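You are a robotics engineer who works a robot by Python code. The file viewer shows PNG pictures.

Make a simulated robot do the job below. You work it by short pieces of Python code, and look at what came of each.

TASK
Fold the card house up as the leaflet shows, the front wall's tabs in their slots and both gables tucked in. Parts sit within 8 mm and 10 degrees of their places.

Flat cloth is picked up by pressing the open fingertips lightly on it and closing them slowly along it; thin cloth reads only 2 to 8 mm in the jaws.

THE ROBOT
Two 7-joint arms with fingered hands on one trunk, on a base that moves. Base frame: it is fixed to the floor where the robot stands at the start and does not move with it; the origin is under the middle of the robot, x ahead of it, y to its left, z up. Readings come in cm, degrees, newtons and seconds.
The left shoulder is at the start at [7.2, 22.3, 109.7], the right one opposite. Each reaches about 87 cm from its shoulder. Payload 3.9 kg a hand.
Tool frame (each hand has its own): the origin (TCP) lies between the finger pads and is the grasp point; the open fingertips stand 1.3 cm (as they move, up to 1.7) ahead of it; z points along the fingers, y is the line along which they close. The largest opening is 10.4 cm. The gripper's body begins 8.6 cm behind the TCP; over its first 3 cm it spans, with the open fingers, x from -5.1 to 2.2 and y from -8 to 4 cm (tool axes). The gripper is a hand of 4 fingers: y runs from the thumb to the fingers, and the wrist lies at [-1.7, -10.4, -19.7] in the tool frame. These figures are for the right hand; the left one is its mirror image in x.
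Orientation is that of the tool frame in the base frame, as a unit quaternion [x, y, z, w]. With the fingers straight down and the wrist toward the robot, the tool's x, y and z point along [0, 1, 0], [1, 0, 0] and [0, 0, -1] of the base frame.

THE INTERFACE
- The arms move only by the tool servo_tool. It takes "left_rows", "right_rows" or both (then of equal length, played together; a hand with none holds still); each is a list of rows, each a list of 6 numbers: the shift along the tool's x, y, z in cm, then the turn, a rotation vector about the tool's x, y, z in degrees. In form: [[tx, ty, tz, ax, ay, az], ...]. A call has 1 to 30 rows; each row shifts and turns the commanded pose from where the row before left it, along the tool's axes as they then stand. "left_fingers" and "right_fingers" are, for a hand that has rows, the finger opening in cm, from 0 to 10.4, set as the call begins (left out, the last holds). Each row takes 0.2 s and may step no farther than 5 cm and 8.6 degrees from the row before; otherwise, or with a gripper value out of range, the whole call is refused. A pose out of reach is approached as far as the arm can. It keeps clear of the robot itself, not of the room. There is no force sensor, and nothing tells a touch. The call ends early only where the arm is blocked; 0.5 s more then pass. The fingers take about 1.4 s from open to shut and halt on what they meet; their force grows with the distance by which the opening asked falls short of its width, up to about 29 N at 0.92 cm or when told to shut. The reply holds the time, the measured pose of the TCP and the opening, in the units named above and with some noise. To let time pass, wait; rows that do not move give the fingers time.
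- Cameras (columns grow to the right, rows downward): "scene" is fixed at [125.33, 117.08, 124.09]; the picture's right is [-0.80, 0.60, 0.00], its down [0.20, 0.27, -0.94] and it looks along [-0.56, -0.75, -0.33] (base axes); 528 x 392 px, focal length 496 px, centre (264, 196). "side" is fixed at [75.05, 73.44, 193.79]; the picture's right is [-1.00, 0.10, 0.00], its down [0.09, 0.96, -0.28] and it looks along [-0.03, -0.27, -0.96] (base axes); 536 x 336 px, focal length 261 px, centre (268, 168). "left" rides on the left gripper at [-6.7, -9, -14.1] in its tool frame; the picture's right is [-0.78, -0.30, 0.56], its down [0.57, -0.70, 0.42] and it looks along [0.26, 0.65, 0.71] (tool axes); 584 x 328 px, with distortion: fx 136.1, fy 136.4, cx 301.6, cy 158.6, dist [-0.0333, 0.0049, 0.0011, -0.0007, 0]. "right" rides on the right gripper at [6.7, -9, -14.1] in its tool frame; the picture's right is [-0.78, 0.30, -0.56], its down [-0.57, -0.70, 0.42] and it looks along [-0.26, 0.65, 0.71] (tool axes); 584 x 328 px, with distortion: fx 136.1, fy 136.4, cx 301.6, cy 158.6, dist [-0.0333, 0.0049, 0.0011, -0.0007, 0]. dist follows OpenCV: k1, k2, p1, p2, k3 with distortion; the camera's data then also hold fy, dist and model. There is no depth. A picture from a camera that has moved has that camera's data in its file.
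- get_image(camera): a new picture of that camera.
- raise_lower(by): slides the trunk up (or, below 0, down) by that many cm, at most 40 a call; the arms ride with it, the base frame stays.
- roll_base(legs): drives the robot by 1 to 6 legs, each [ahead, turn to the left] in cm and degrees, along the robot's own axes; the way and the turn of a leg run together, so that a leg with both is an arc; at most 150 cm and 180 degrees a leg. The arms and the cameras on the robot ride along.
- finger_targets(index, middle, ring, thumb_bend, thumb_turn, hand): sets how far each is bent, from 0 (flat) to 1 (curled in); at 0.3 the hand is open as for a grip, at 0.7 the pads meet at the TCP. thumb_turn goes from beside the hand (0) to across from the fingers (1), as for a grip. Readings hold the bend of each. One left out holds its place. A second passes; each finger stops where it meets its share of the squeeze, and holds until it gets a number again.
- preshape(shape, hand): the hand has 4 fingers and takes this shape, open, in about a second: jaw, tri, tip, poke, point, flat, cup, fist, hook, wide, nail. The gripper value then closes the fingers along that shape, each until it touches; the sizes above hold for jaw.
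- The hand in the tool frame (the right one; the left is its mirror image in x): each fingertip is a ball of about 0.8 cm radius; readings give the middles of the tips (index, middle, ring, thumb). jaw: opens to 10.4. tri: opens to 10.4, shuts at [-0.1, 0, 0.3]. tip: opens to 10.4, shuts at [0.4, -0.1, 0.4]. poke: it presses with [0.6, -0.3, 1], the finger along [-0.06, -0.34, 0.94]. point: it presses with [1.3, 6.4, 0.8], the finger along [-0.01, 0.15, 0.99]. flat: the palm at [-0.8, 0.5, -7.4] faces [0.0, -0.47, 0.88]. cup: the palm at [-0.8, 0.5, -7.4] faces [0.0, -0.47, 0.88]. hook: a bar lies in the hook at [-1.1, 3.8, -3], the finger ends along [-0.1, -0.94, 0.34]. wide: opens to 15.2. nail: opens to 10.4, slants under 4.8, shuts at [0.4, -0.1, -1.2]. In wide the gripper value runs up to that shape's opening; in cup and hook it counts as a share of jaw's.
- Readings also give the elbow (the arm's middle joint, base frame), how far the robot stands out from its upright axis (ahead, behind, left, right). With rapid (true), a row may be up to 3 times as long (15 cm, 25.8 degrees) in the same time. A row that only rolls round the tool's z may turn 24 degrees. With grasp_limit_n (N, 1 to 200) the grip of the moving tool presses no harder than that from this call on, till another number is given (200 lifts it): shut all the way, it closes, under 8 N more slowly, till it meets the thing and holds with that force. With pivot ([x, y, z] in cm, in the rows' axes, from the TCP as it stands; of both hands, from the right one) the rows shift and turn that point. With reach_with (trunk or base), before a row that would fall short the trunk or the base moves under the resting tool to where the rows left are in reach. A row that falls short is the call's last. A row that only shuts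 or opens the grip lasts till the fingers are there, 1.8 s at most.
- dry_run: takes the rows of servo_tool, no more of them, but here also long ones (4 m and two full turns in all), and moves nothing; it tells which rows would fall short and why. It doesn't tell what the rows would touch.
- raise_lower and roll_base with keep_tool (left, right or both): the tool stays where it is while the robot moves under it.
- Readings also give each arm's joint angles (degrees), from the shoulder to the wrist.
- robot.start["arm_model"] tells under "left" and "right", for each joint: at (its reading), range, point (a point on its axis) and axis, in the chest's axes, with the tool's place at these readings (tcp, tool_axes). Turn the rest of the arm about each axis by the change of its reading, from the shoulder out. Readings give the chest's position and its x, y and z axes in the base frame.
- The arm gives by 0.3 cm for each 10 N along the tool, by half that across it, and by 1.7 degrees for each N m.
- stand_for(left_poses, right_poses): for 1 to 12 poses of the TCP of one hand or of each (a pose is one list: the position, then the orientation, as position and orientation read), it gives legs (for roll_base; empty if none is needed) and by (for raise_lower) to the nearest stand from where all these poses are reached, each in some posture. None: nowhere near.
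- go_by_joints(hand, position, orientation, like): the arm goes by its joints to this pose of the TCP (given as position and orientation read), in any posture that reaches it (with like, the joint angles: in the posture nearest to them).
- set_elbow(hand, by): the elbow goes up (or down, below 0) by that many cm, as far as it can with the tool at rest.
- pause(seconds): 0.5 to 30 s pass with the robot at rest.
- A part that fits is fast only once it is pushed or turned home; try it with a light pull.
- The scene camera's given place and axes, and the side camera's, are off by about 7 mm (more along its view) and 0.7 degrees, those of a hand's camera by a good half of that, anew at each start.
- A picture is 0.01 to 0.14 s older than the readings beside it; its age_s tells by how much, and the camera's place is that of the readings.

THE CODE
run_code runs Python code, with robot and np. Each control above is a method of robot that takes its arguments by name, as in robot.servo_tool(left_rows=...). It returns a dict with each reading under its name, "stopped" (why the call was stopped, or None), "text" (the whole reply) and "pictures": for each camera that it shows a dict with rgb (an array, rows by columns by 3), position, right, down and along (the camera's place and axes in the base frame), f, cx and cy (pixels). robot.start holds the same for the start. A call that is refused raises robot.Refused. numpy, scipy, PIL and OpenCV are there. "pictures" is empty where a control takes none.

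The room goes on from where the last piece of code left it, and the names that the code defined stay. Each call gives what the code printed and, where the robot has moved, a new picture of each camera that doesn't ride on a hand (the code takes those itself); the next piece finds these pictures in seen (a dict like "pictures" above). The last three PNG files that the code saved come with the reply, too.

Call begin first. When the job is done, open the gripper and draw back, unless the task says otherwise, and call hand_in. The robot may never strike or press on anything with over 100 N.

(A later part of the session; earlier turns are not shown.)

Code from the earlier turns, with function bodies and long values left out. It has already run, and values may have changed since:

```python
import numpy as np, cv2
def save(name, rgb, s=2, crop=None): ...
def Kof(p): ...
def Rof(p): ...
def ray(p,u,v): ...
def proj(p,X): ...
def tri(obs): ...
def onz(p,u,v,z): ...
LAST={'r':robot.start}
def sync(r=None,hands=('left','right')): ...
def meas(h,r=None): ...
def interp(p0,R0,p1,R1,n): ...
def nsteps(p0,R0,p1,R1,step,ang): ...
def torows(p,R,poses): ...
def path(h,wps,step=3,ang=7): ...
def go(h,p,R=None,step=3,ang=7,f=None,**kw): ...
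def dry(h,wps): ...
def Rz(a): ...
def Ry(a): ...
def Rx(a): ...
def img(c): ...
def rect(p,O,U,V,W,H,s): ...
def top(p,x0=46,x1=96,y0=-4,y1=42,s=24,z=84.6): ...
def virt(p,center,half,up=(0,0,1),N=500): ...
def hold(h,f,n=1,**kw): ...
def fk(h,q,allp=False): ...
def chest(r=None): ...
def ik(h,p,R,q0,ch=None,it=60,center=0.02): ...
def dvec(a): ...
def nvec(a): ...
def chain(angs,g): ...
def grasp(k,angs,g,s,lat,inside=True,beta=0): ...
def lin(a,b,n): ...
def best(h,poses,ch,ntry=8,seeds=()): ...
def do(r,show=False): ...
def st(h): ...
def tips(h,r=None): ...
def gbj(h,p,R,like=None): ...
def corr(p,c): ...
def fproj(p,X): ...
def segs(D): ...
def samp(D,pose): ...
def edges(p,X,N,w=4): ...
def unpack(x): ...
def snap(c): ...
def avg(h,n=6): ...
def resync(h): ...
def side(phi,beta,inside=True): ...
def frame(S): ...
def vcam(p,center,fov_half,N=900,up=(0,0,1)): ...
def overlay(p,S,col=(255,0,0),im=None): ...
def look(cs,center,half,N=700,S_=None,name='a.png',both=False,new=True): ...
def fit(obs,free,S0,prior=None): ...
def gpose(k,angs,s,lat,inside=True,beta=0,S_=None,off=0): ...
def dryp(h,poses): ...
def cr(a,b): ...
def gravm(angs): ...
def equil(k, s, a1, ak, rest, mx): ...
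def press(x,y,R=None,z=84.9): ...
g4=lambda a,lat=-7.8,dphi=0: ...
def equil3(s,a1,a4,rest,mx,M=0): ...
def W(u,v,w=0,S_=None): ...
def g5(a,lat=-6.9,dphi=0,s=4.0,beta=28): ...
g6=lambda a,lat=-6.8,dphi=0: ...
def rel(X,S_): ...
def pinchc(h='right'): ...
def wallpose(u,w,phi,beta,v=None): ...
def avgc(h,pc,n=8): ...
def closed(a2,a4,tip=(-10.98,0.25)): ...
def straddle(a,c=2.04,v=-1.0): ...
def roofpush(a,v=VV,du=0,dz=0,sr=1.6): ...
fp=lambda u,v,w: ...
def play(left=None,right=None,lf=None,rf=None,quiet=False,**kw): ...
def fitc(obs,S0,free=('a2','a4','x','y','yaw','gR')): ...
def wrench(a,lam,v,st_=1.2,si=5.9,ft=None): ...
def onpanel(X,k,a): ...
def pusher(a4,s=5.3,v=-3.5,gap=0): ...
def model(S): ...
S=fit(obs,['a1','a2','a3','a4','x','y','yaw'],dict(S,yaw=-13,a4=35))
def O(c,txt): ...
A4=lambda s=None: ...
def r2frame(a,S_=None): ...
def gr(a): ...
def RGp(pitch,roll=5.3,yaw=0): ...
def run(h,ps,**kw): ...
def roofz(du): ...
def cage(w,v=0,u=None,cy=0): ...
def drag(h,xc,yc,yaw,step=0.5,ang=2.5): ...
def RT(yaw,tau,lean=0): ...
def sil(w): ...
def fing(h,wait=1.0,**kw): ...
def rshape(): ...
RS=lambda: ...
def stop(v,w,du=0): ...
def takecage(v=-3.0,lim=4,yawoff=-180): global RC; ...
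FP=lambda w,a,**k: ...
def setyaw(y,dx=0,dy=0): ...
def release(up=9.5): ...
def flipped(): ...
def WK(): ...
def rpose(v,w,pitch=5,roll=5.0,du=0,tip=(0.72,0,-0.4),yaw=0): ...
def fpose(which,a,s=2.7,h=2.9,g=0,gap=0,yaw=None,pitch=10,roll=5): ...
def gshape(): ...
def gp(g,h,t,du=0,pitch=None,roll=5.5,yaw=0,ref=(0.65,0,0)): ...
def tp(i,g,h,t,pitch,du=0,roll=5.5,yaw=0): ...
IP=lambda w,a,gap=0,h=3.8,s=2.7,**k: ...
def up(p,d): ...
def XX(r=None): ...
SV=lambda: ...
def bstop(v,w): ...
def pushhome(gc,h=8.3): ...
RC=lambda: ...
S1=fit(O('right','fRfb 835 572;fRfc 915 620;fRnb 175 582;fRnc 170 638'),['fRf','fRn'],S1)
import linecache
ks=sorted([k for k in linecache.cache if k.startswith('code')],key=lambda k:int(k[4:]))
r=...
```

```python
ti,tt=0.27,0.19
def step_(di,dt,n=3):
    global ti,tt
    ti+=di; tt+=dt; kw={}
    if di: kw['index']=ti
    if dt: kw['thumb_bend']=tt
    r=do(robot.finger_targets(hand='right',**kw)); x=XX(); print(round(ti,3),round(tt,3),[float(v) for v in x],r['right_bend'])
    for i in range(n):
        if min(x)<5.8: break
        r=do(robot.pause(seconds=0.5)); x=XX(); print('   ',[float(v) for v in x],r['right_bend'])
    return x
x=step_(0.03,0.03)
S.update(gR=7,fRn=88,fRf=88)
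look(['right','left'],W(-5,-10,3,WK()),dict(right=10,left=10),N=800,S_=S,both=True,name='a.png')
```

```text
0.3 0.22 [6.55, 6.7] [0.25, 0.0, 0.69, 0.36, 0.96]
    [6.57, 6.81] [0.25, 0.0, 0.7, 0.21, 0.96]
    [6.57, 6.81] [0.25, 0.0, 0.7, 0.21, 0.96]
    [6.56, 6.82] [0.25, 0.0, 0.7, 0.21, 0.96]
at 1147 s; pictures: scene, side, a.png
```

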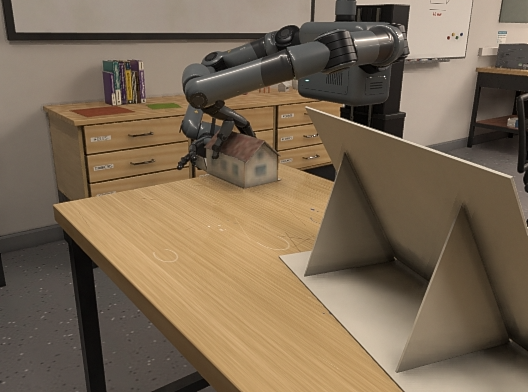

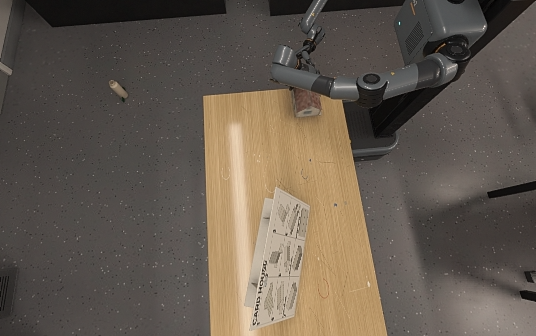

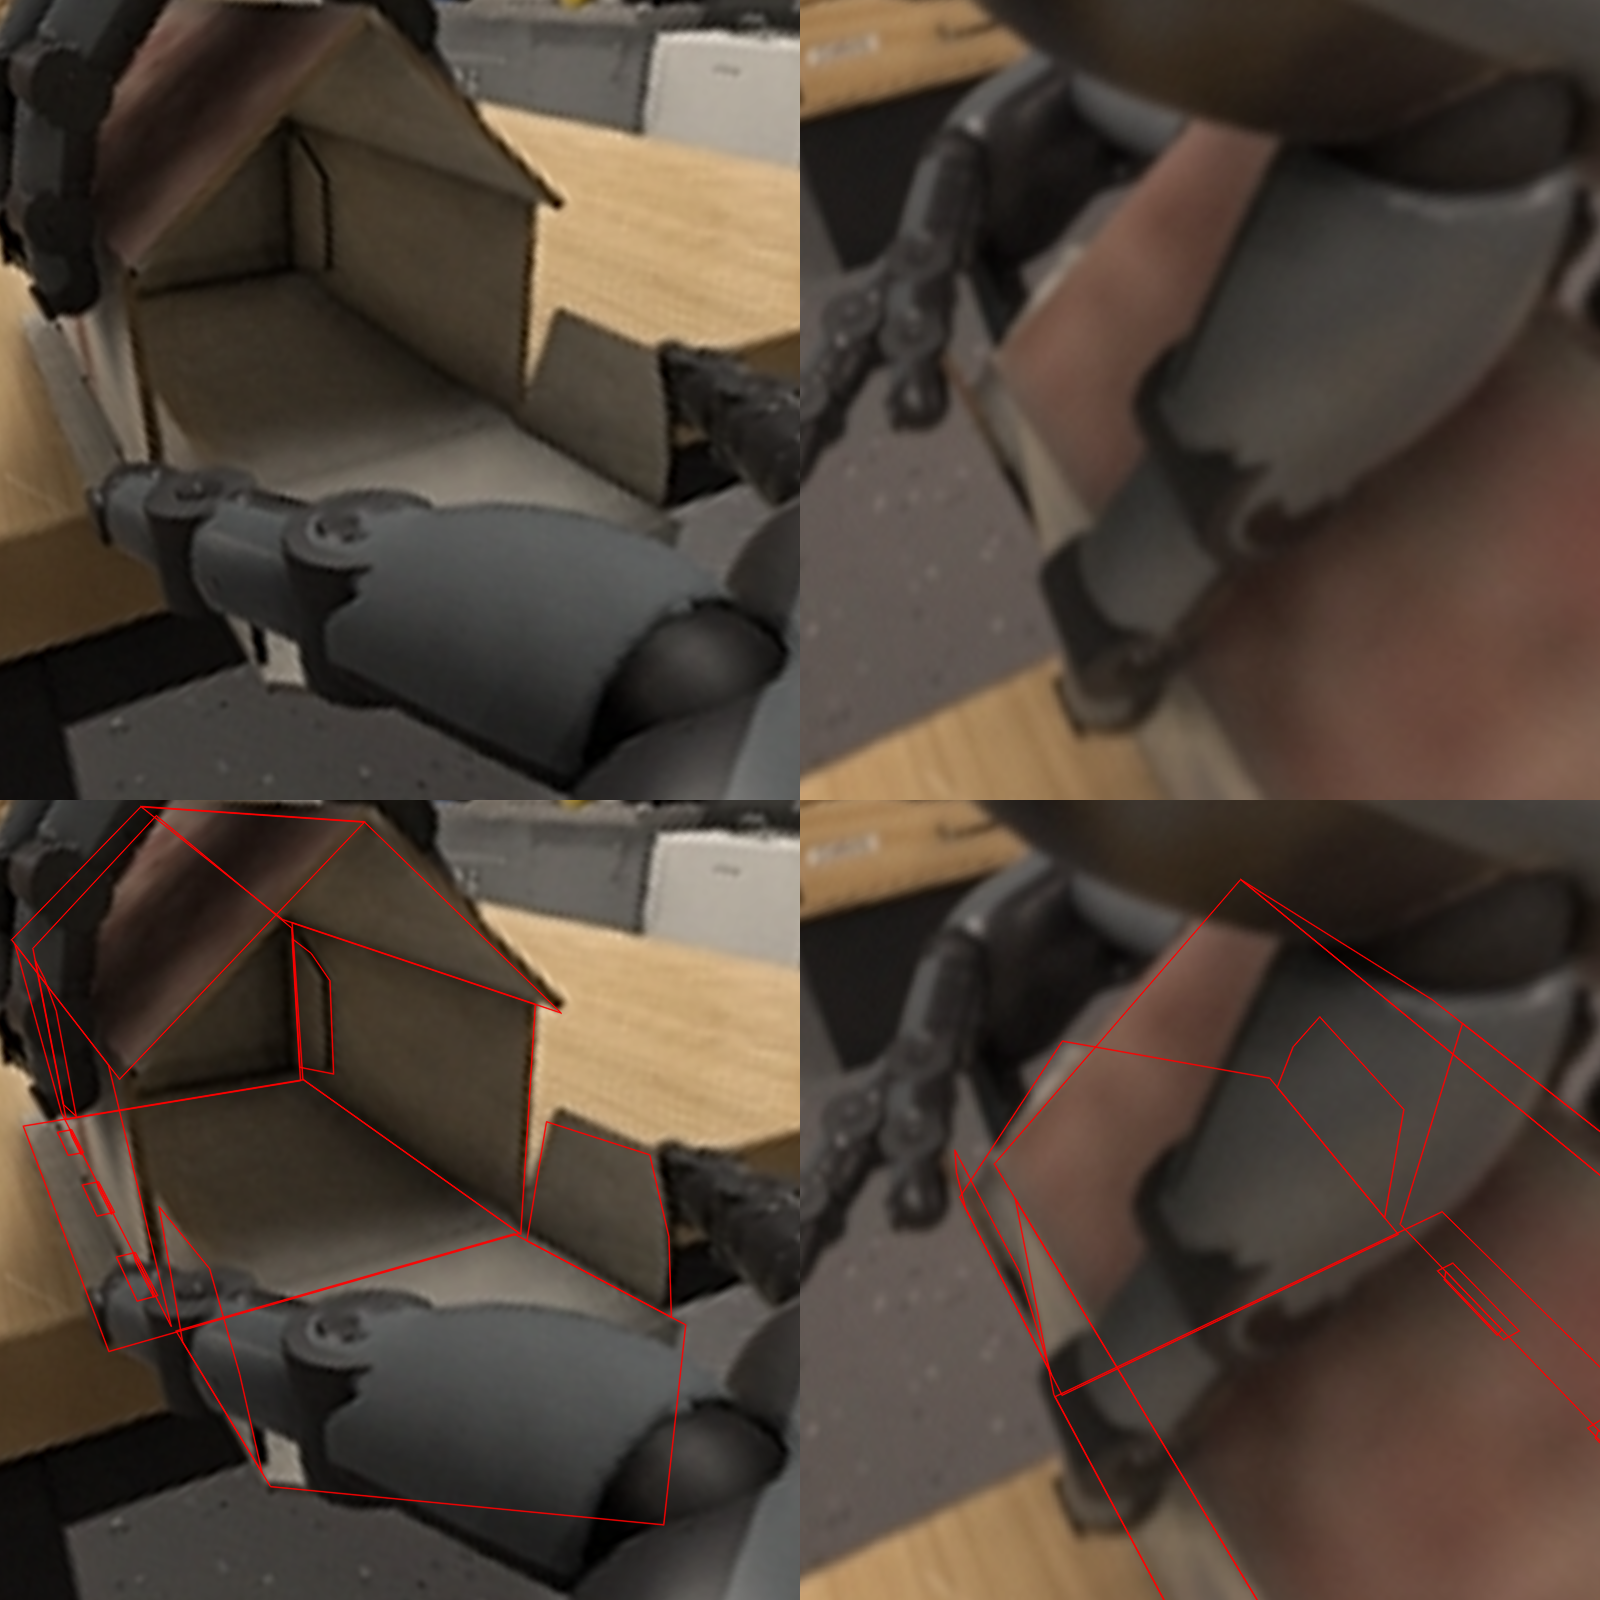

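```python
x=step_(0.04,0.035,n=2)
S.update(gR=7,fRn=96,fRf=96)
look(['right','left'],W(-5,-10,3,WK()),dict(right=10,left=10),N=800,S_=S,both=True,name='a.png')
```

```text
0.34 0.255 [5.9, 6.58] [0.3, 0.0, 0.69, 0.24, 0.96]
    [5.93, 6.55] [0.3, 0.0, 0.7, 0.26, 0.96]
    [5.93, 6.55] [0.3, 0.0, 0.7, 0.26, 0.96]
at 1148 s; pictures: scene, side, a.png
```

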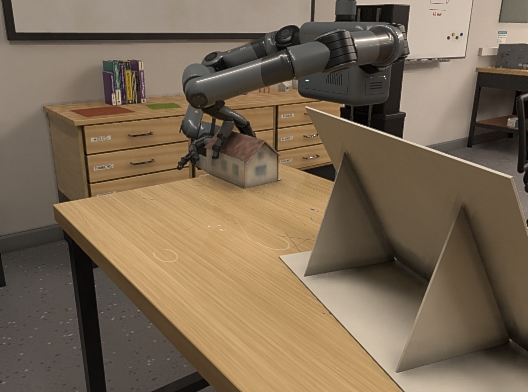

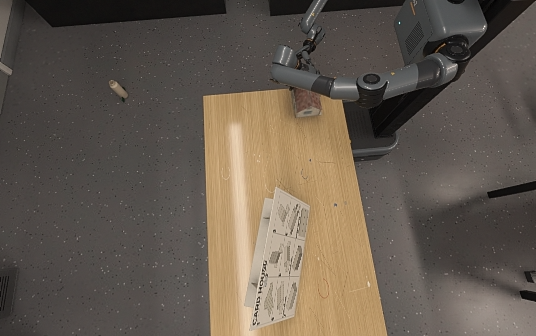

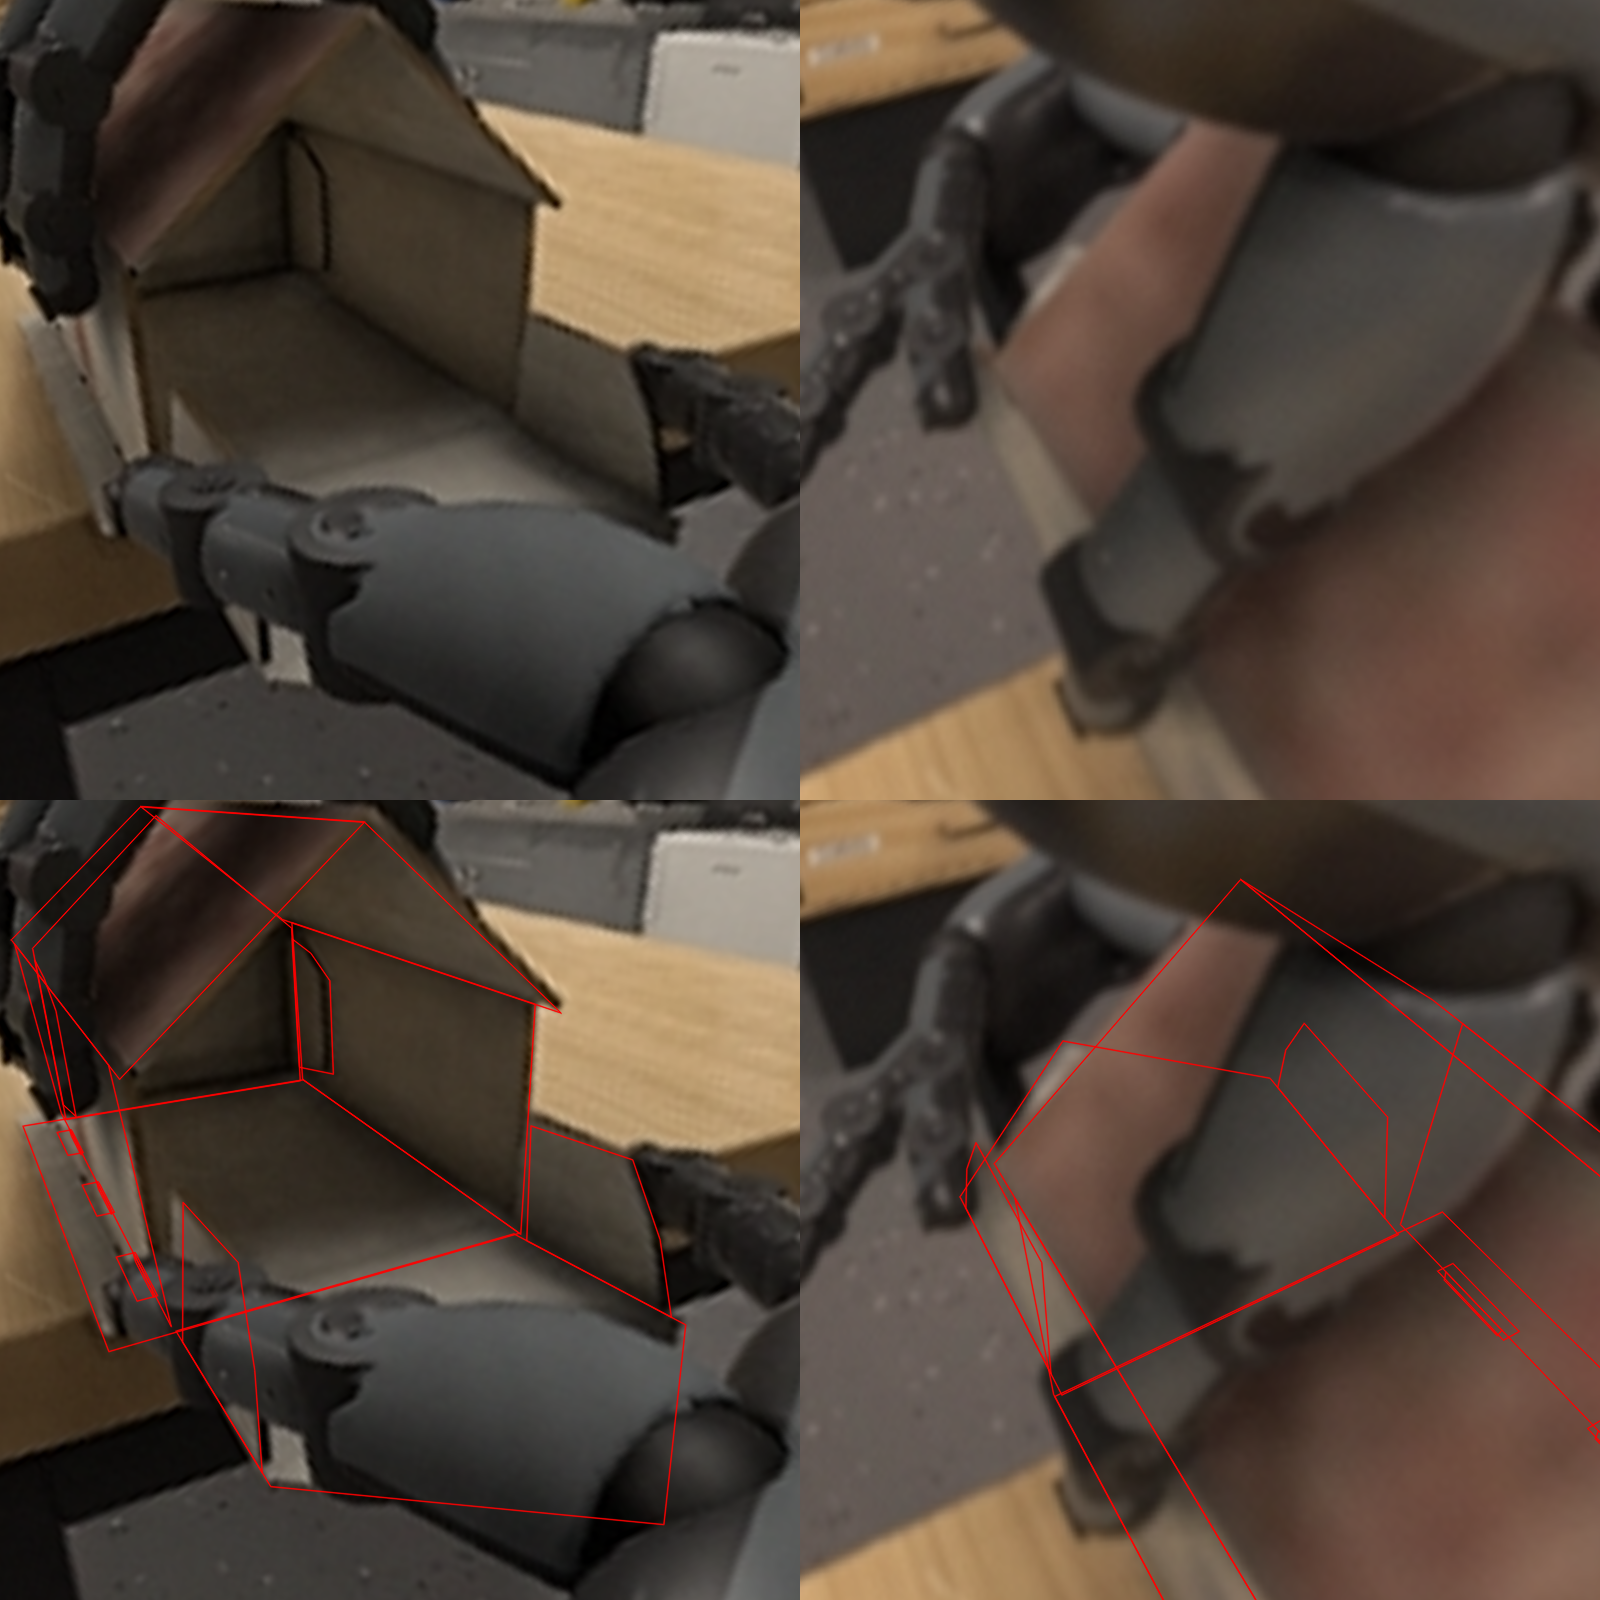

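```python
x=step_(0.01,0.035,n=1)
run('right',[gp(g,4.6,2.8) for g in (10,12.5,15)]); print(XX())
S.update(gR=14,fRn=99,fRf=99)
look(['right','left'],W(-5,-10,3,WK()),dict(right=10,left=10),N=800,S_=S,both=True,name='a.png')
```

```text
0.35 0.29 [4.94, 5.5] [0.37, 0.0, 0.69, 0.37, 0.96]
every row is in reach
right at [52.74 -1.22 88.33] err [-0.12 -0.03  0.03] ang 0.3 w 9.38 q [  50.   64.  -78.   99. -128.  -12.  -77.]
(np.float64(4.77), np.float64(6.08))
at 1151 s; pictures: scene, side, a.png
```

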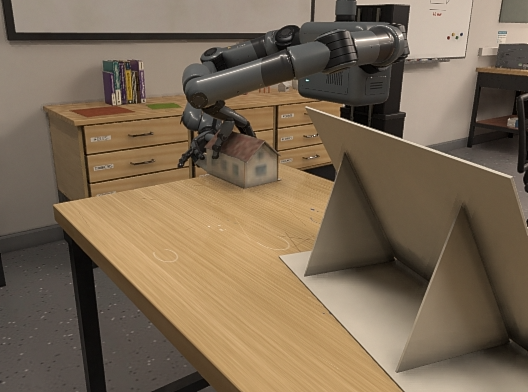

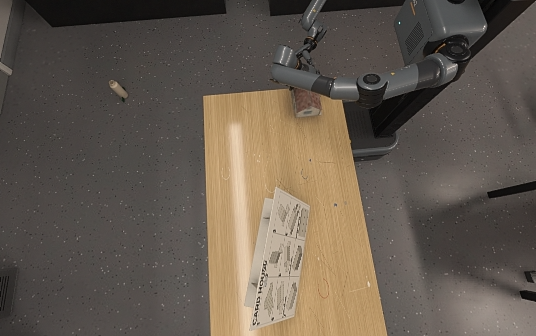

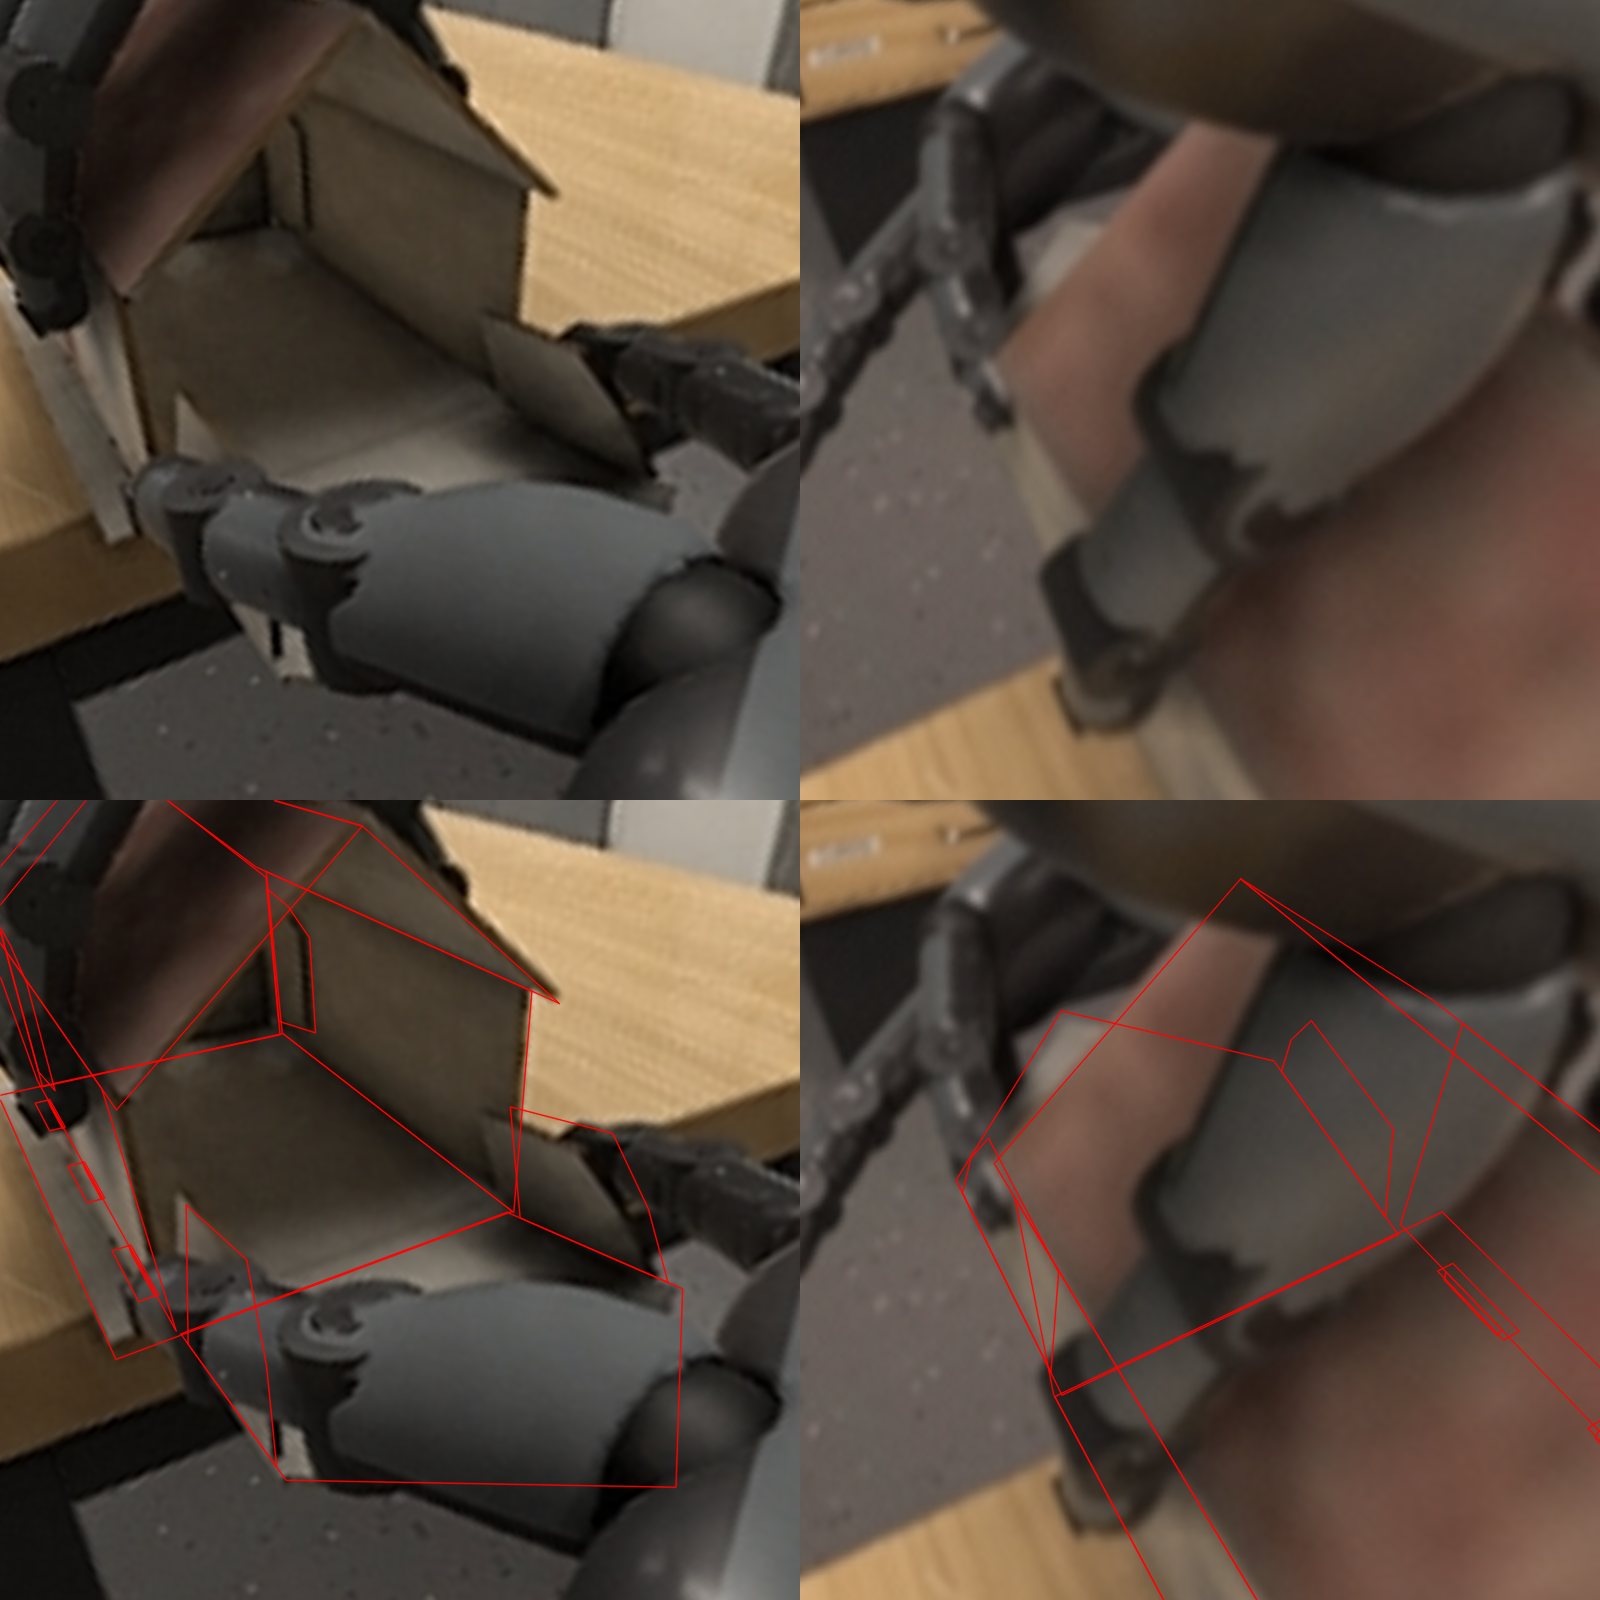

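```python
lift=[gp(g,4.6,2.8) for g in (21,27,32,36)]
play(right=lift); print(XX())
do(robot.finger_targets(index=0.1,thumb_bend=0.05,hand='right')); r=do(robot.pause(seconds=1)); print(XX())
S.update(gR=32,fRn=90,fRf=90)
look(['right','left'],W(-5,-9,4,WK()),dict(right=10,left=10),N=800,S_=S,both=True,name='a.png')
```

```text
right at [52.76  0.15 89.44] err [-0.06 -0.09 -0.04] ang 0.5 w 9.32 q [  50.   64.  -67.  108. -128.   18.  -86.]
(np.float64(4.83), np.float64(6.05))
(np.float64(8.18), np.float64(7.61))
at 1155 s; pictures: scene, side, a.png
```

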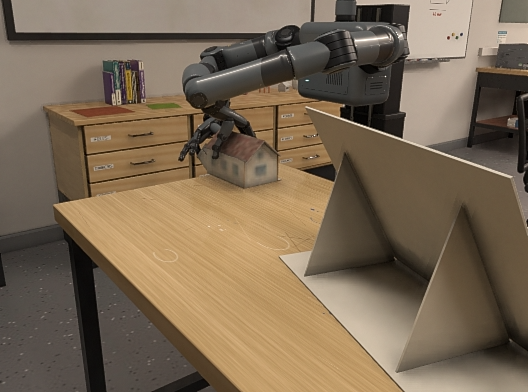

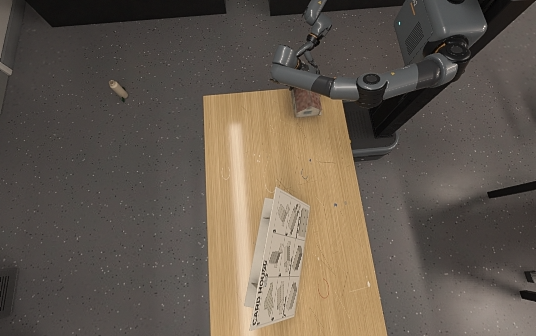

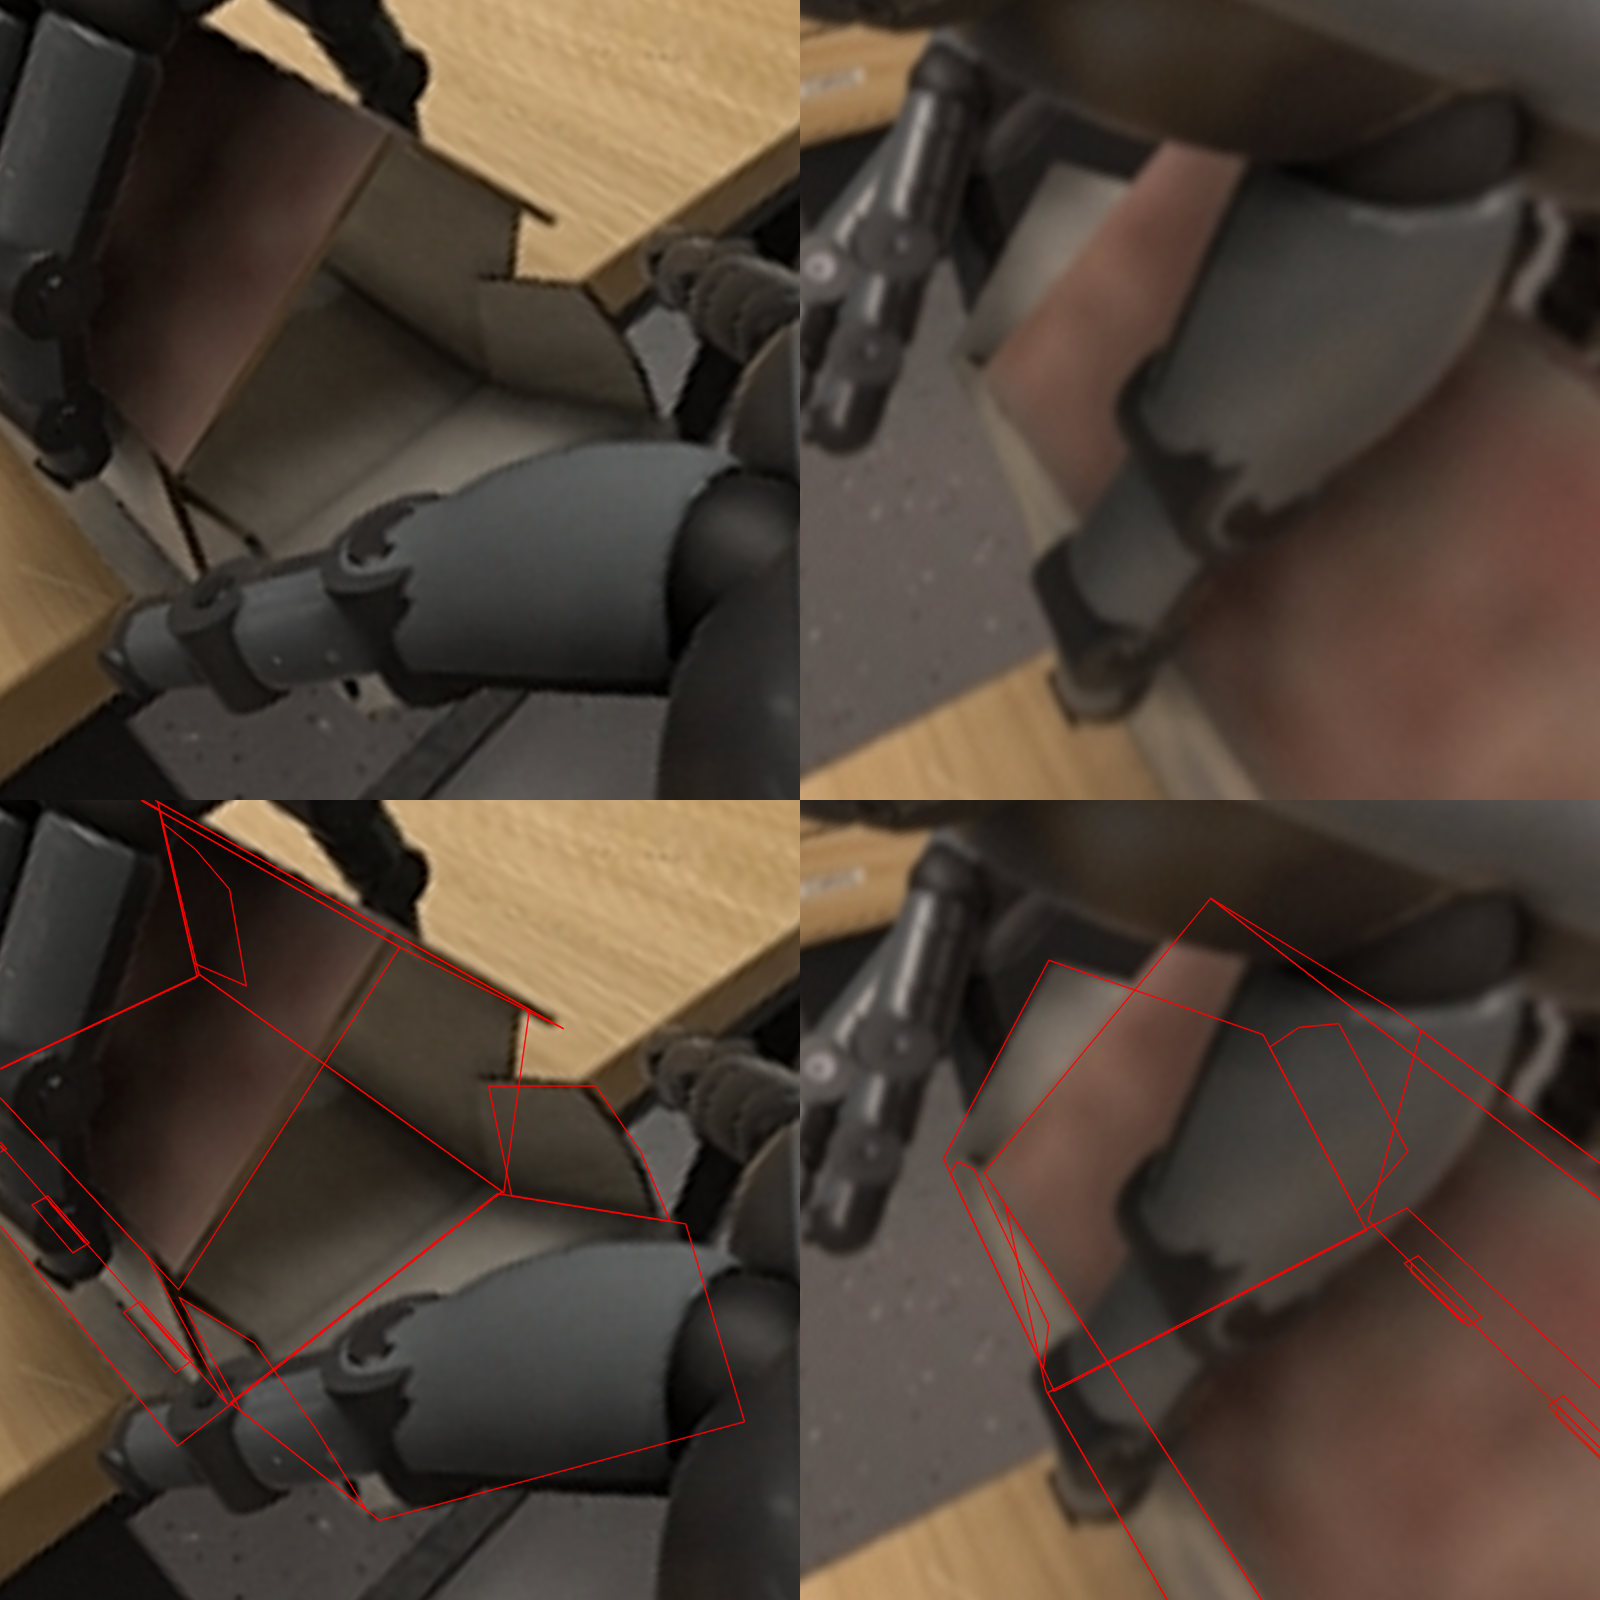

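```python
ftr=np.array(LAST['r']['right_fingertips']); print(ftr)
ps=path('right',[tp(2,31,5.5,-1.2,-30,du=0),tp(2,31,7.6,-1.2,-12,du=0)],step=0.8,ang=4)+[tp(2,g,7.6,-0.95,-12) for g in np.arange(33,59,2.5)]
run('right',ps); print(rel(tips('right'),WK()))
S.update(gR=57)
look(['right','left'],W(-5,-9,4,WK()),dict(right=10,left=10),N=700,S_=S,both=False,name='b.png')
run('right',path('right',[tp(2,45,7.6,-1.2,-12),tp(2,25,8.5,-1.5,-5),tp(2,15,14,-1.5,0,du=-2)],step=0.8))
S.update(gR=54)
look(['right','left'],W(-5,-9,4,WK()),dict(right=10,left=10),N=800,S_=S,both=True,name='a.png')
```

```text
[[ 1.5   8.19 -1.02]
 [-1.08 10.47 -1.82]
 [-3.08  0.92 -0.05]
 [-0.1  -7.51 -0.63]]
every row is in reach
right at [52.16 -1.63 93.96] err [-0.14 -0.18 -0.09] ang 0.4 w 14.39 q [  54.   71.  -80.  106. -119.  -13.  -79.]
[[  2.24 -13.75   9.85]
 [  4.15 -15.04   7.31]
 [ -5.63 -13.64   5.9 ]
 [-13.65 -13.2    9.65]]
every row is in reach
right at [ 50.49 -11.3   90.34] err [-0.02 -0.08 -0.02] ang 0.6 w 14.28 q [  52.   75.  -91.   96. -128.  -40.  -65.]
at 1162 s; pictures: scene, side, b.png, a.png
```

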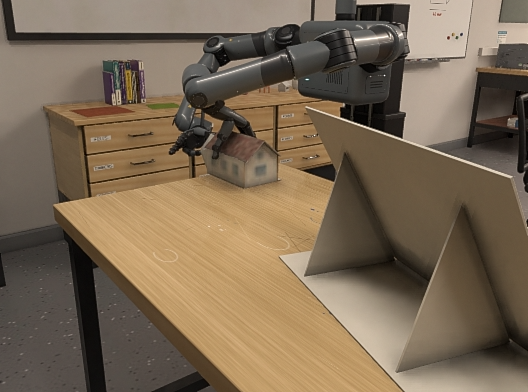

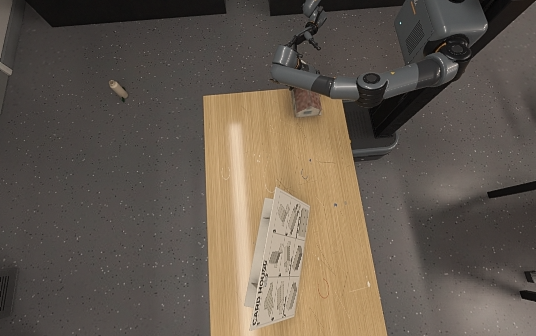

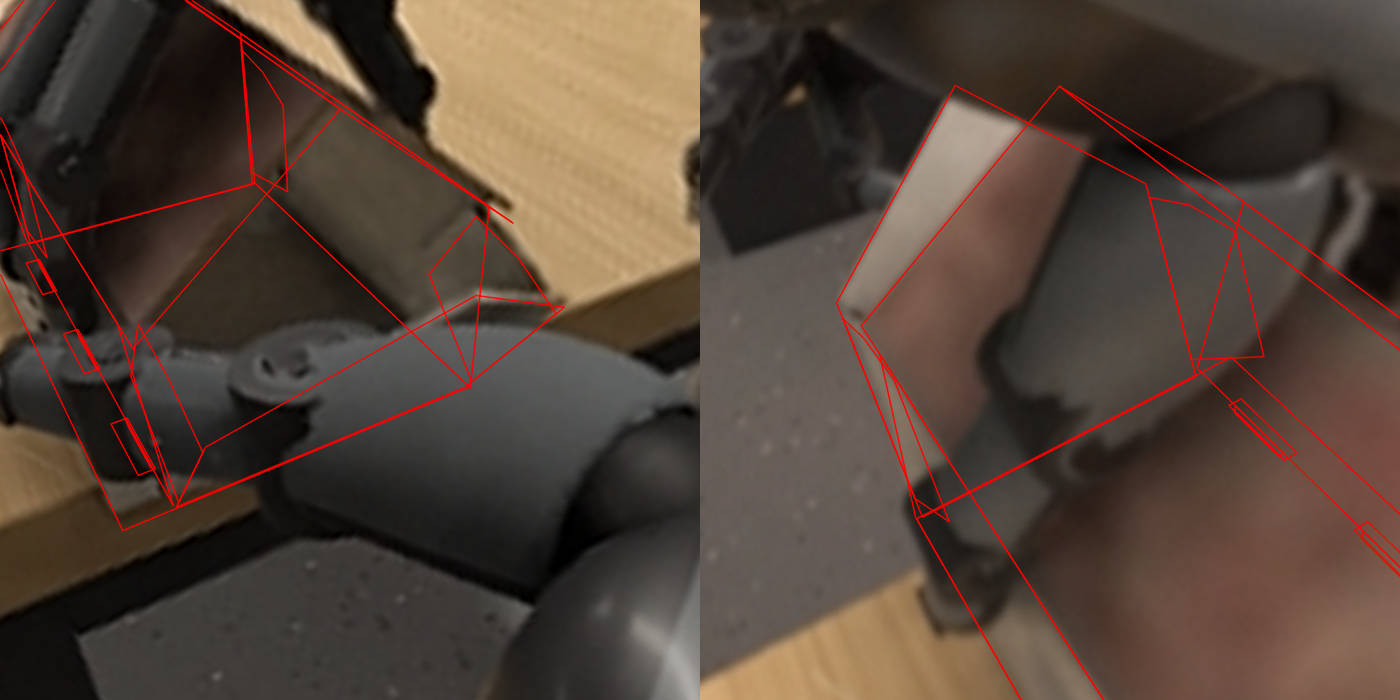

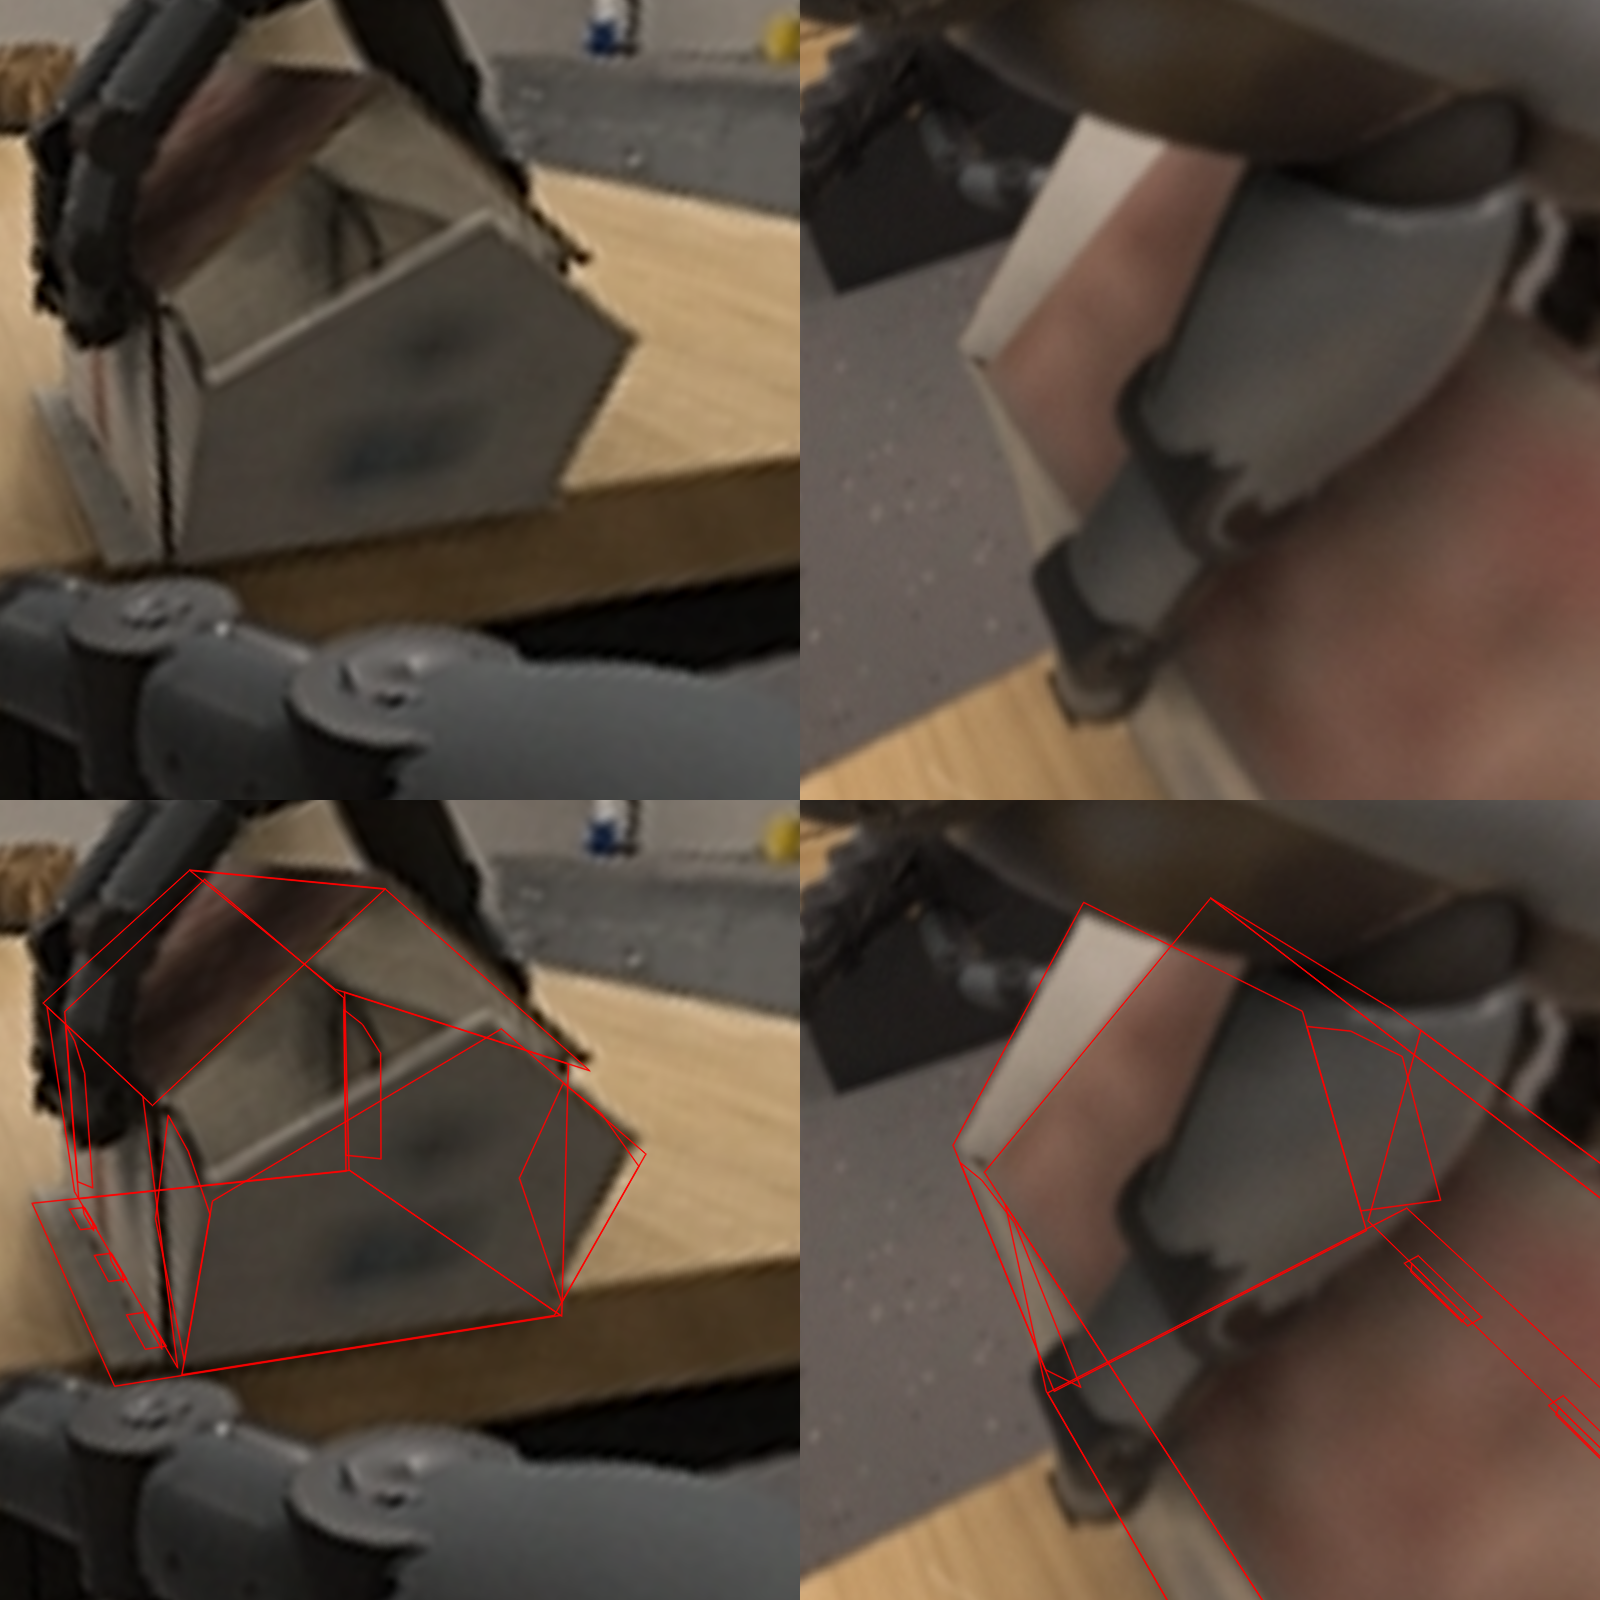

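```python
ftr=fing('right',thumb_bend=0.0,index=0.03); print(ftr)
ps=path('right',[tp(2,35,9,-1.5,0),tp(2,54,7.2,-1.2,0)],step=1.2,ang=4)+[tp(2,g,7.2,-0.95,0) for g in np.arange(56,83,2.0)]
run('right',ps); print(rel(tips('right'),WK()))
S.update(gR=81)
look(['right','left','scene'],W(-5,-9,5,WK()),dict(right=10,left=10,scene=16),N=650,S_=S,both=True,name='a.png')
```

```text
[[ 1.56  9.22 -2.  ]
 [-1.08 10.47 -1.82]
 [-3.08  0.82 -0.22]
 [-0.06 -7.66 -0.78]]
every row is in reach
right at [52.32  0.67 94.74] err [-0.03 -0.29 -0.43] ang 0.8 w 15.7 q [  51.   64.  -80.  101. -116.  -23.  -79.]
[[  3.51 -12.56  10.36]
 [  4.34 -12.37   7.58]
 [ -5.51 -10.81   6.67]
 [-13.58 -11.19  10.45]]
at 1169 s; pictures: scene, side, a.png
```

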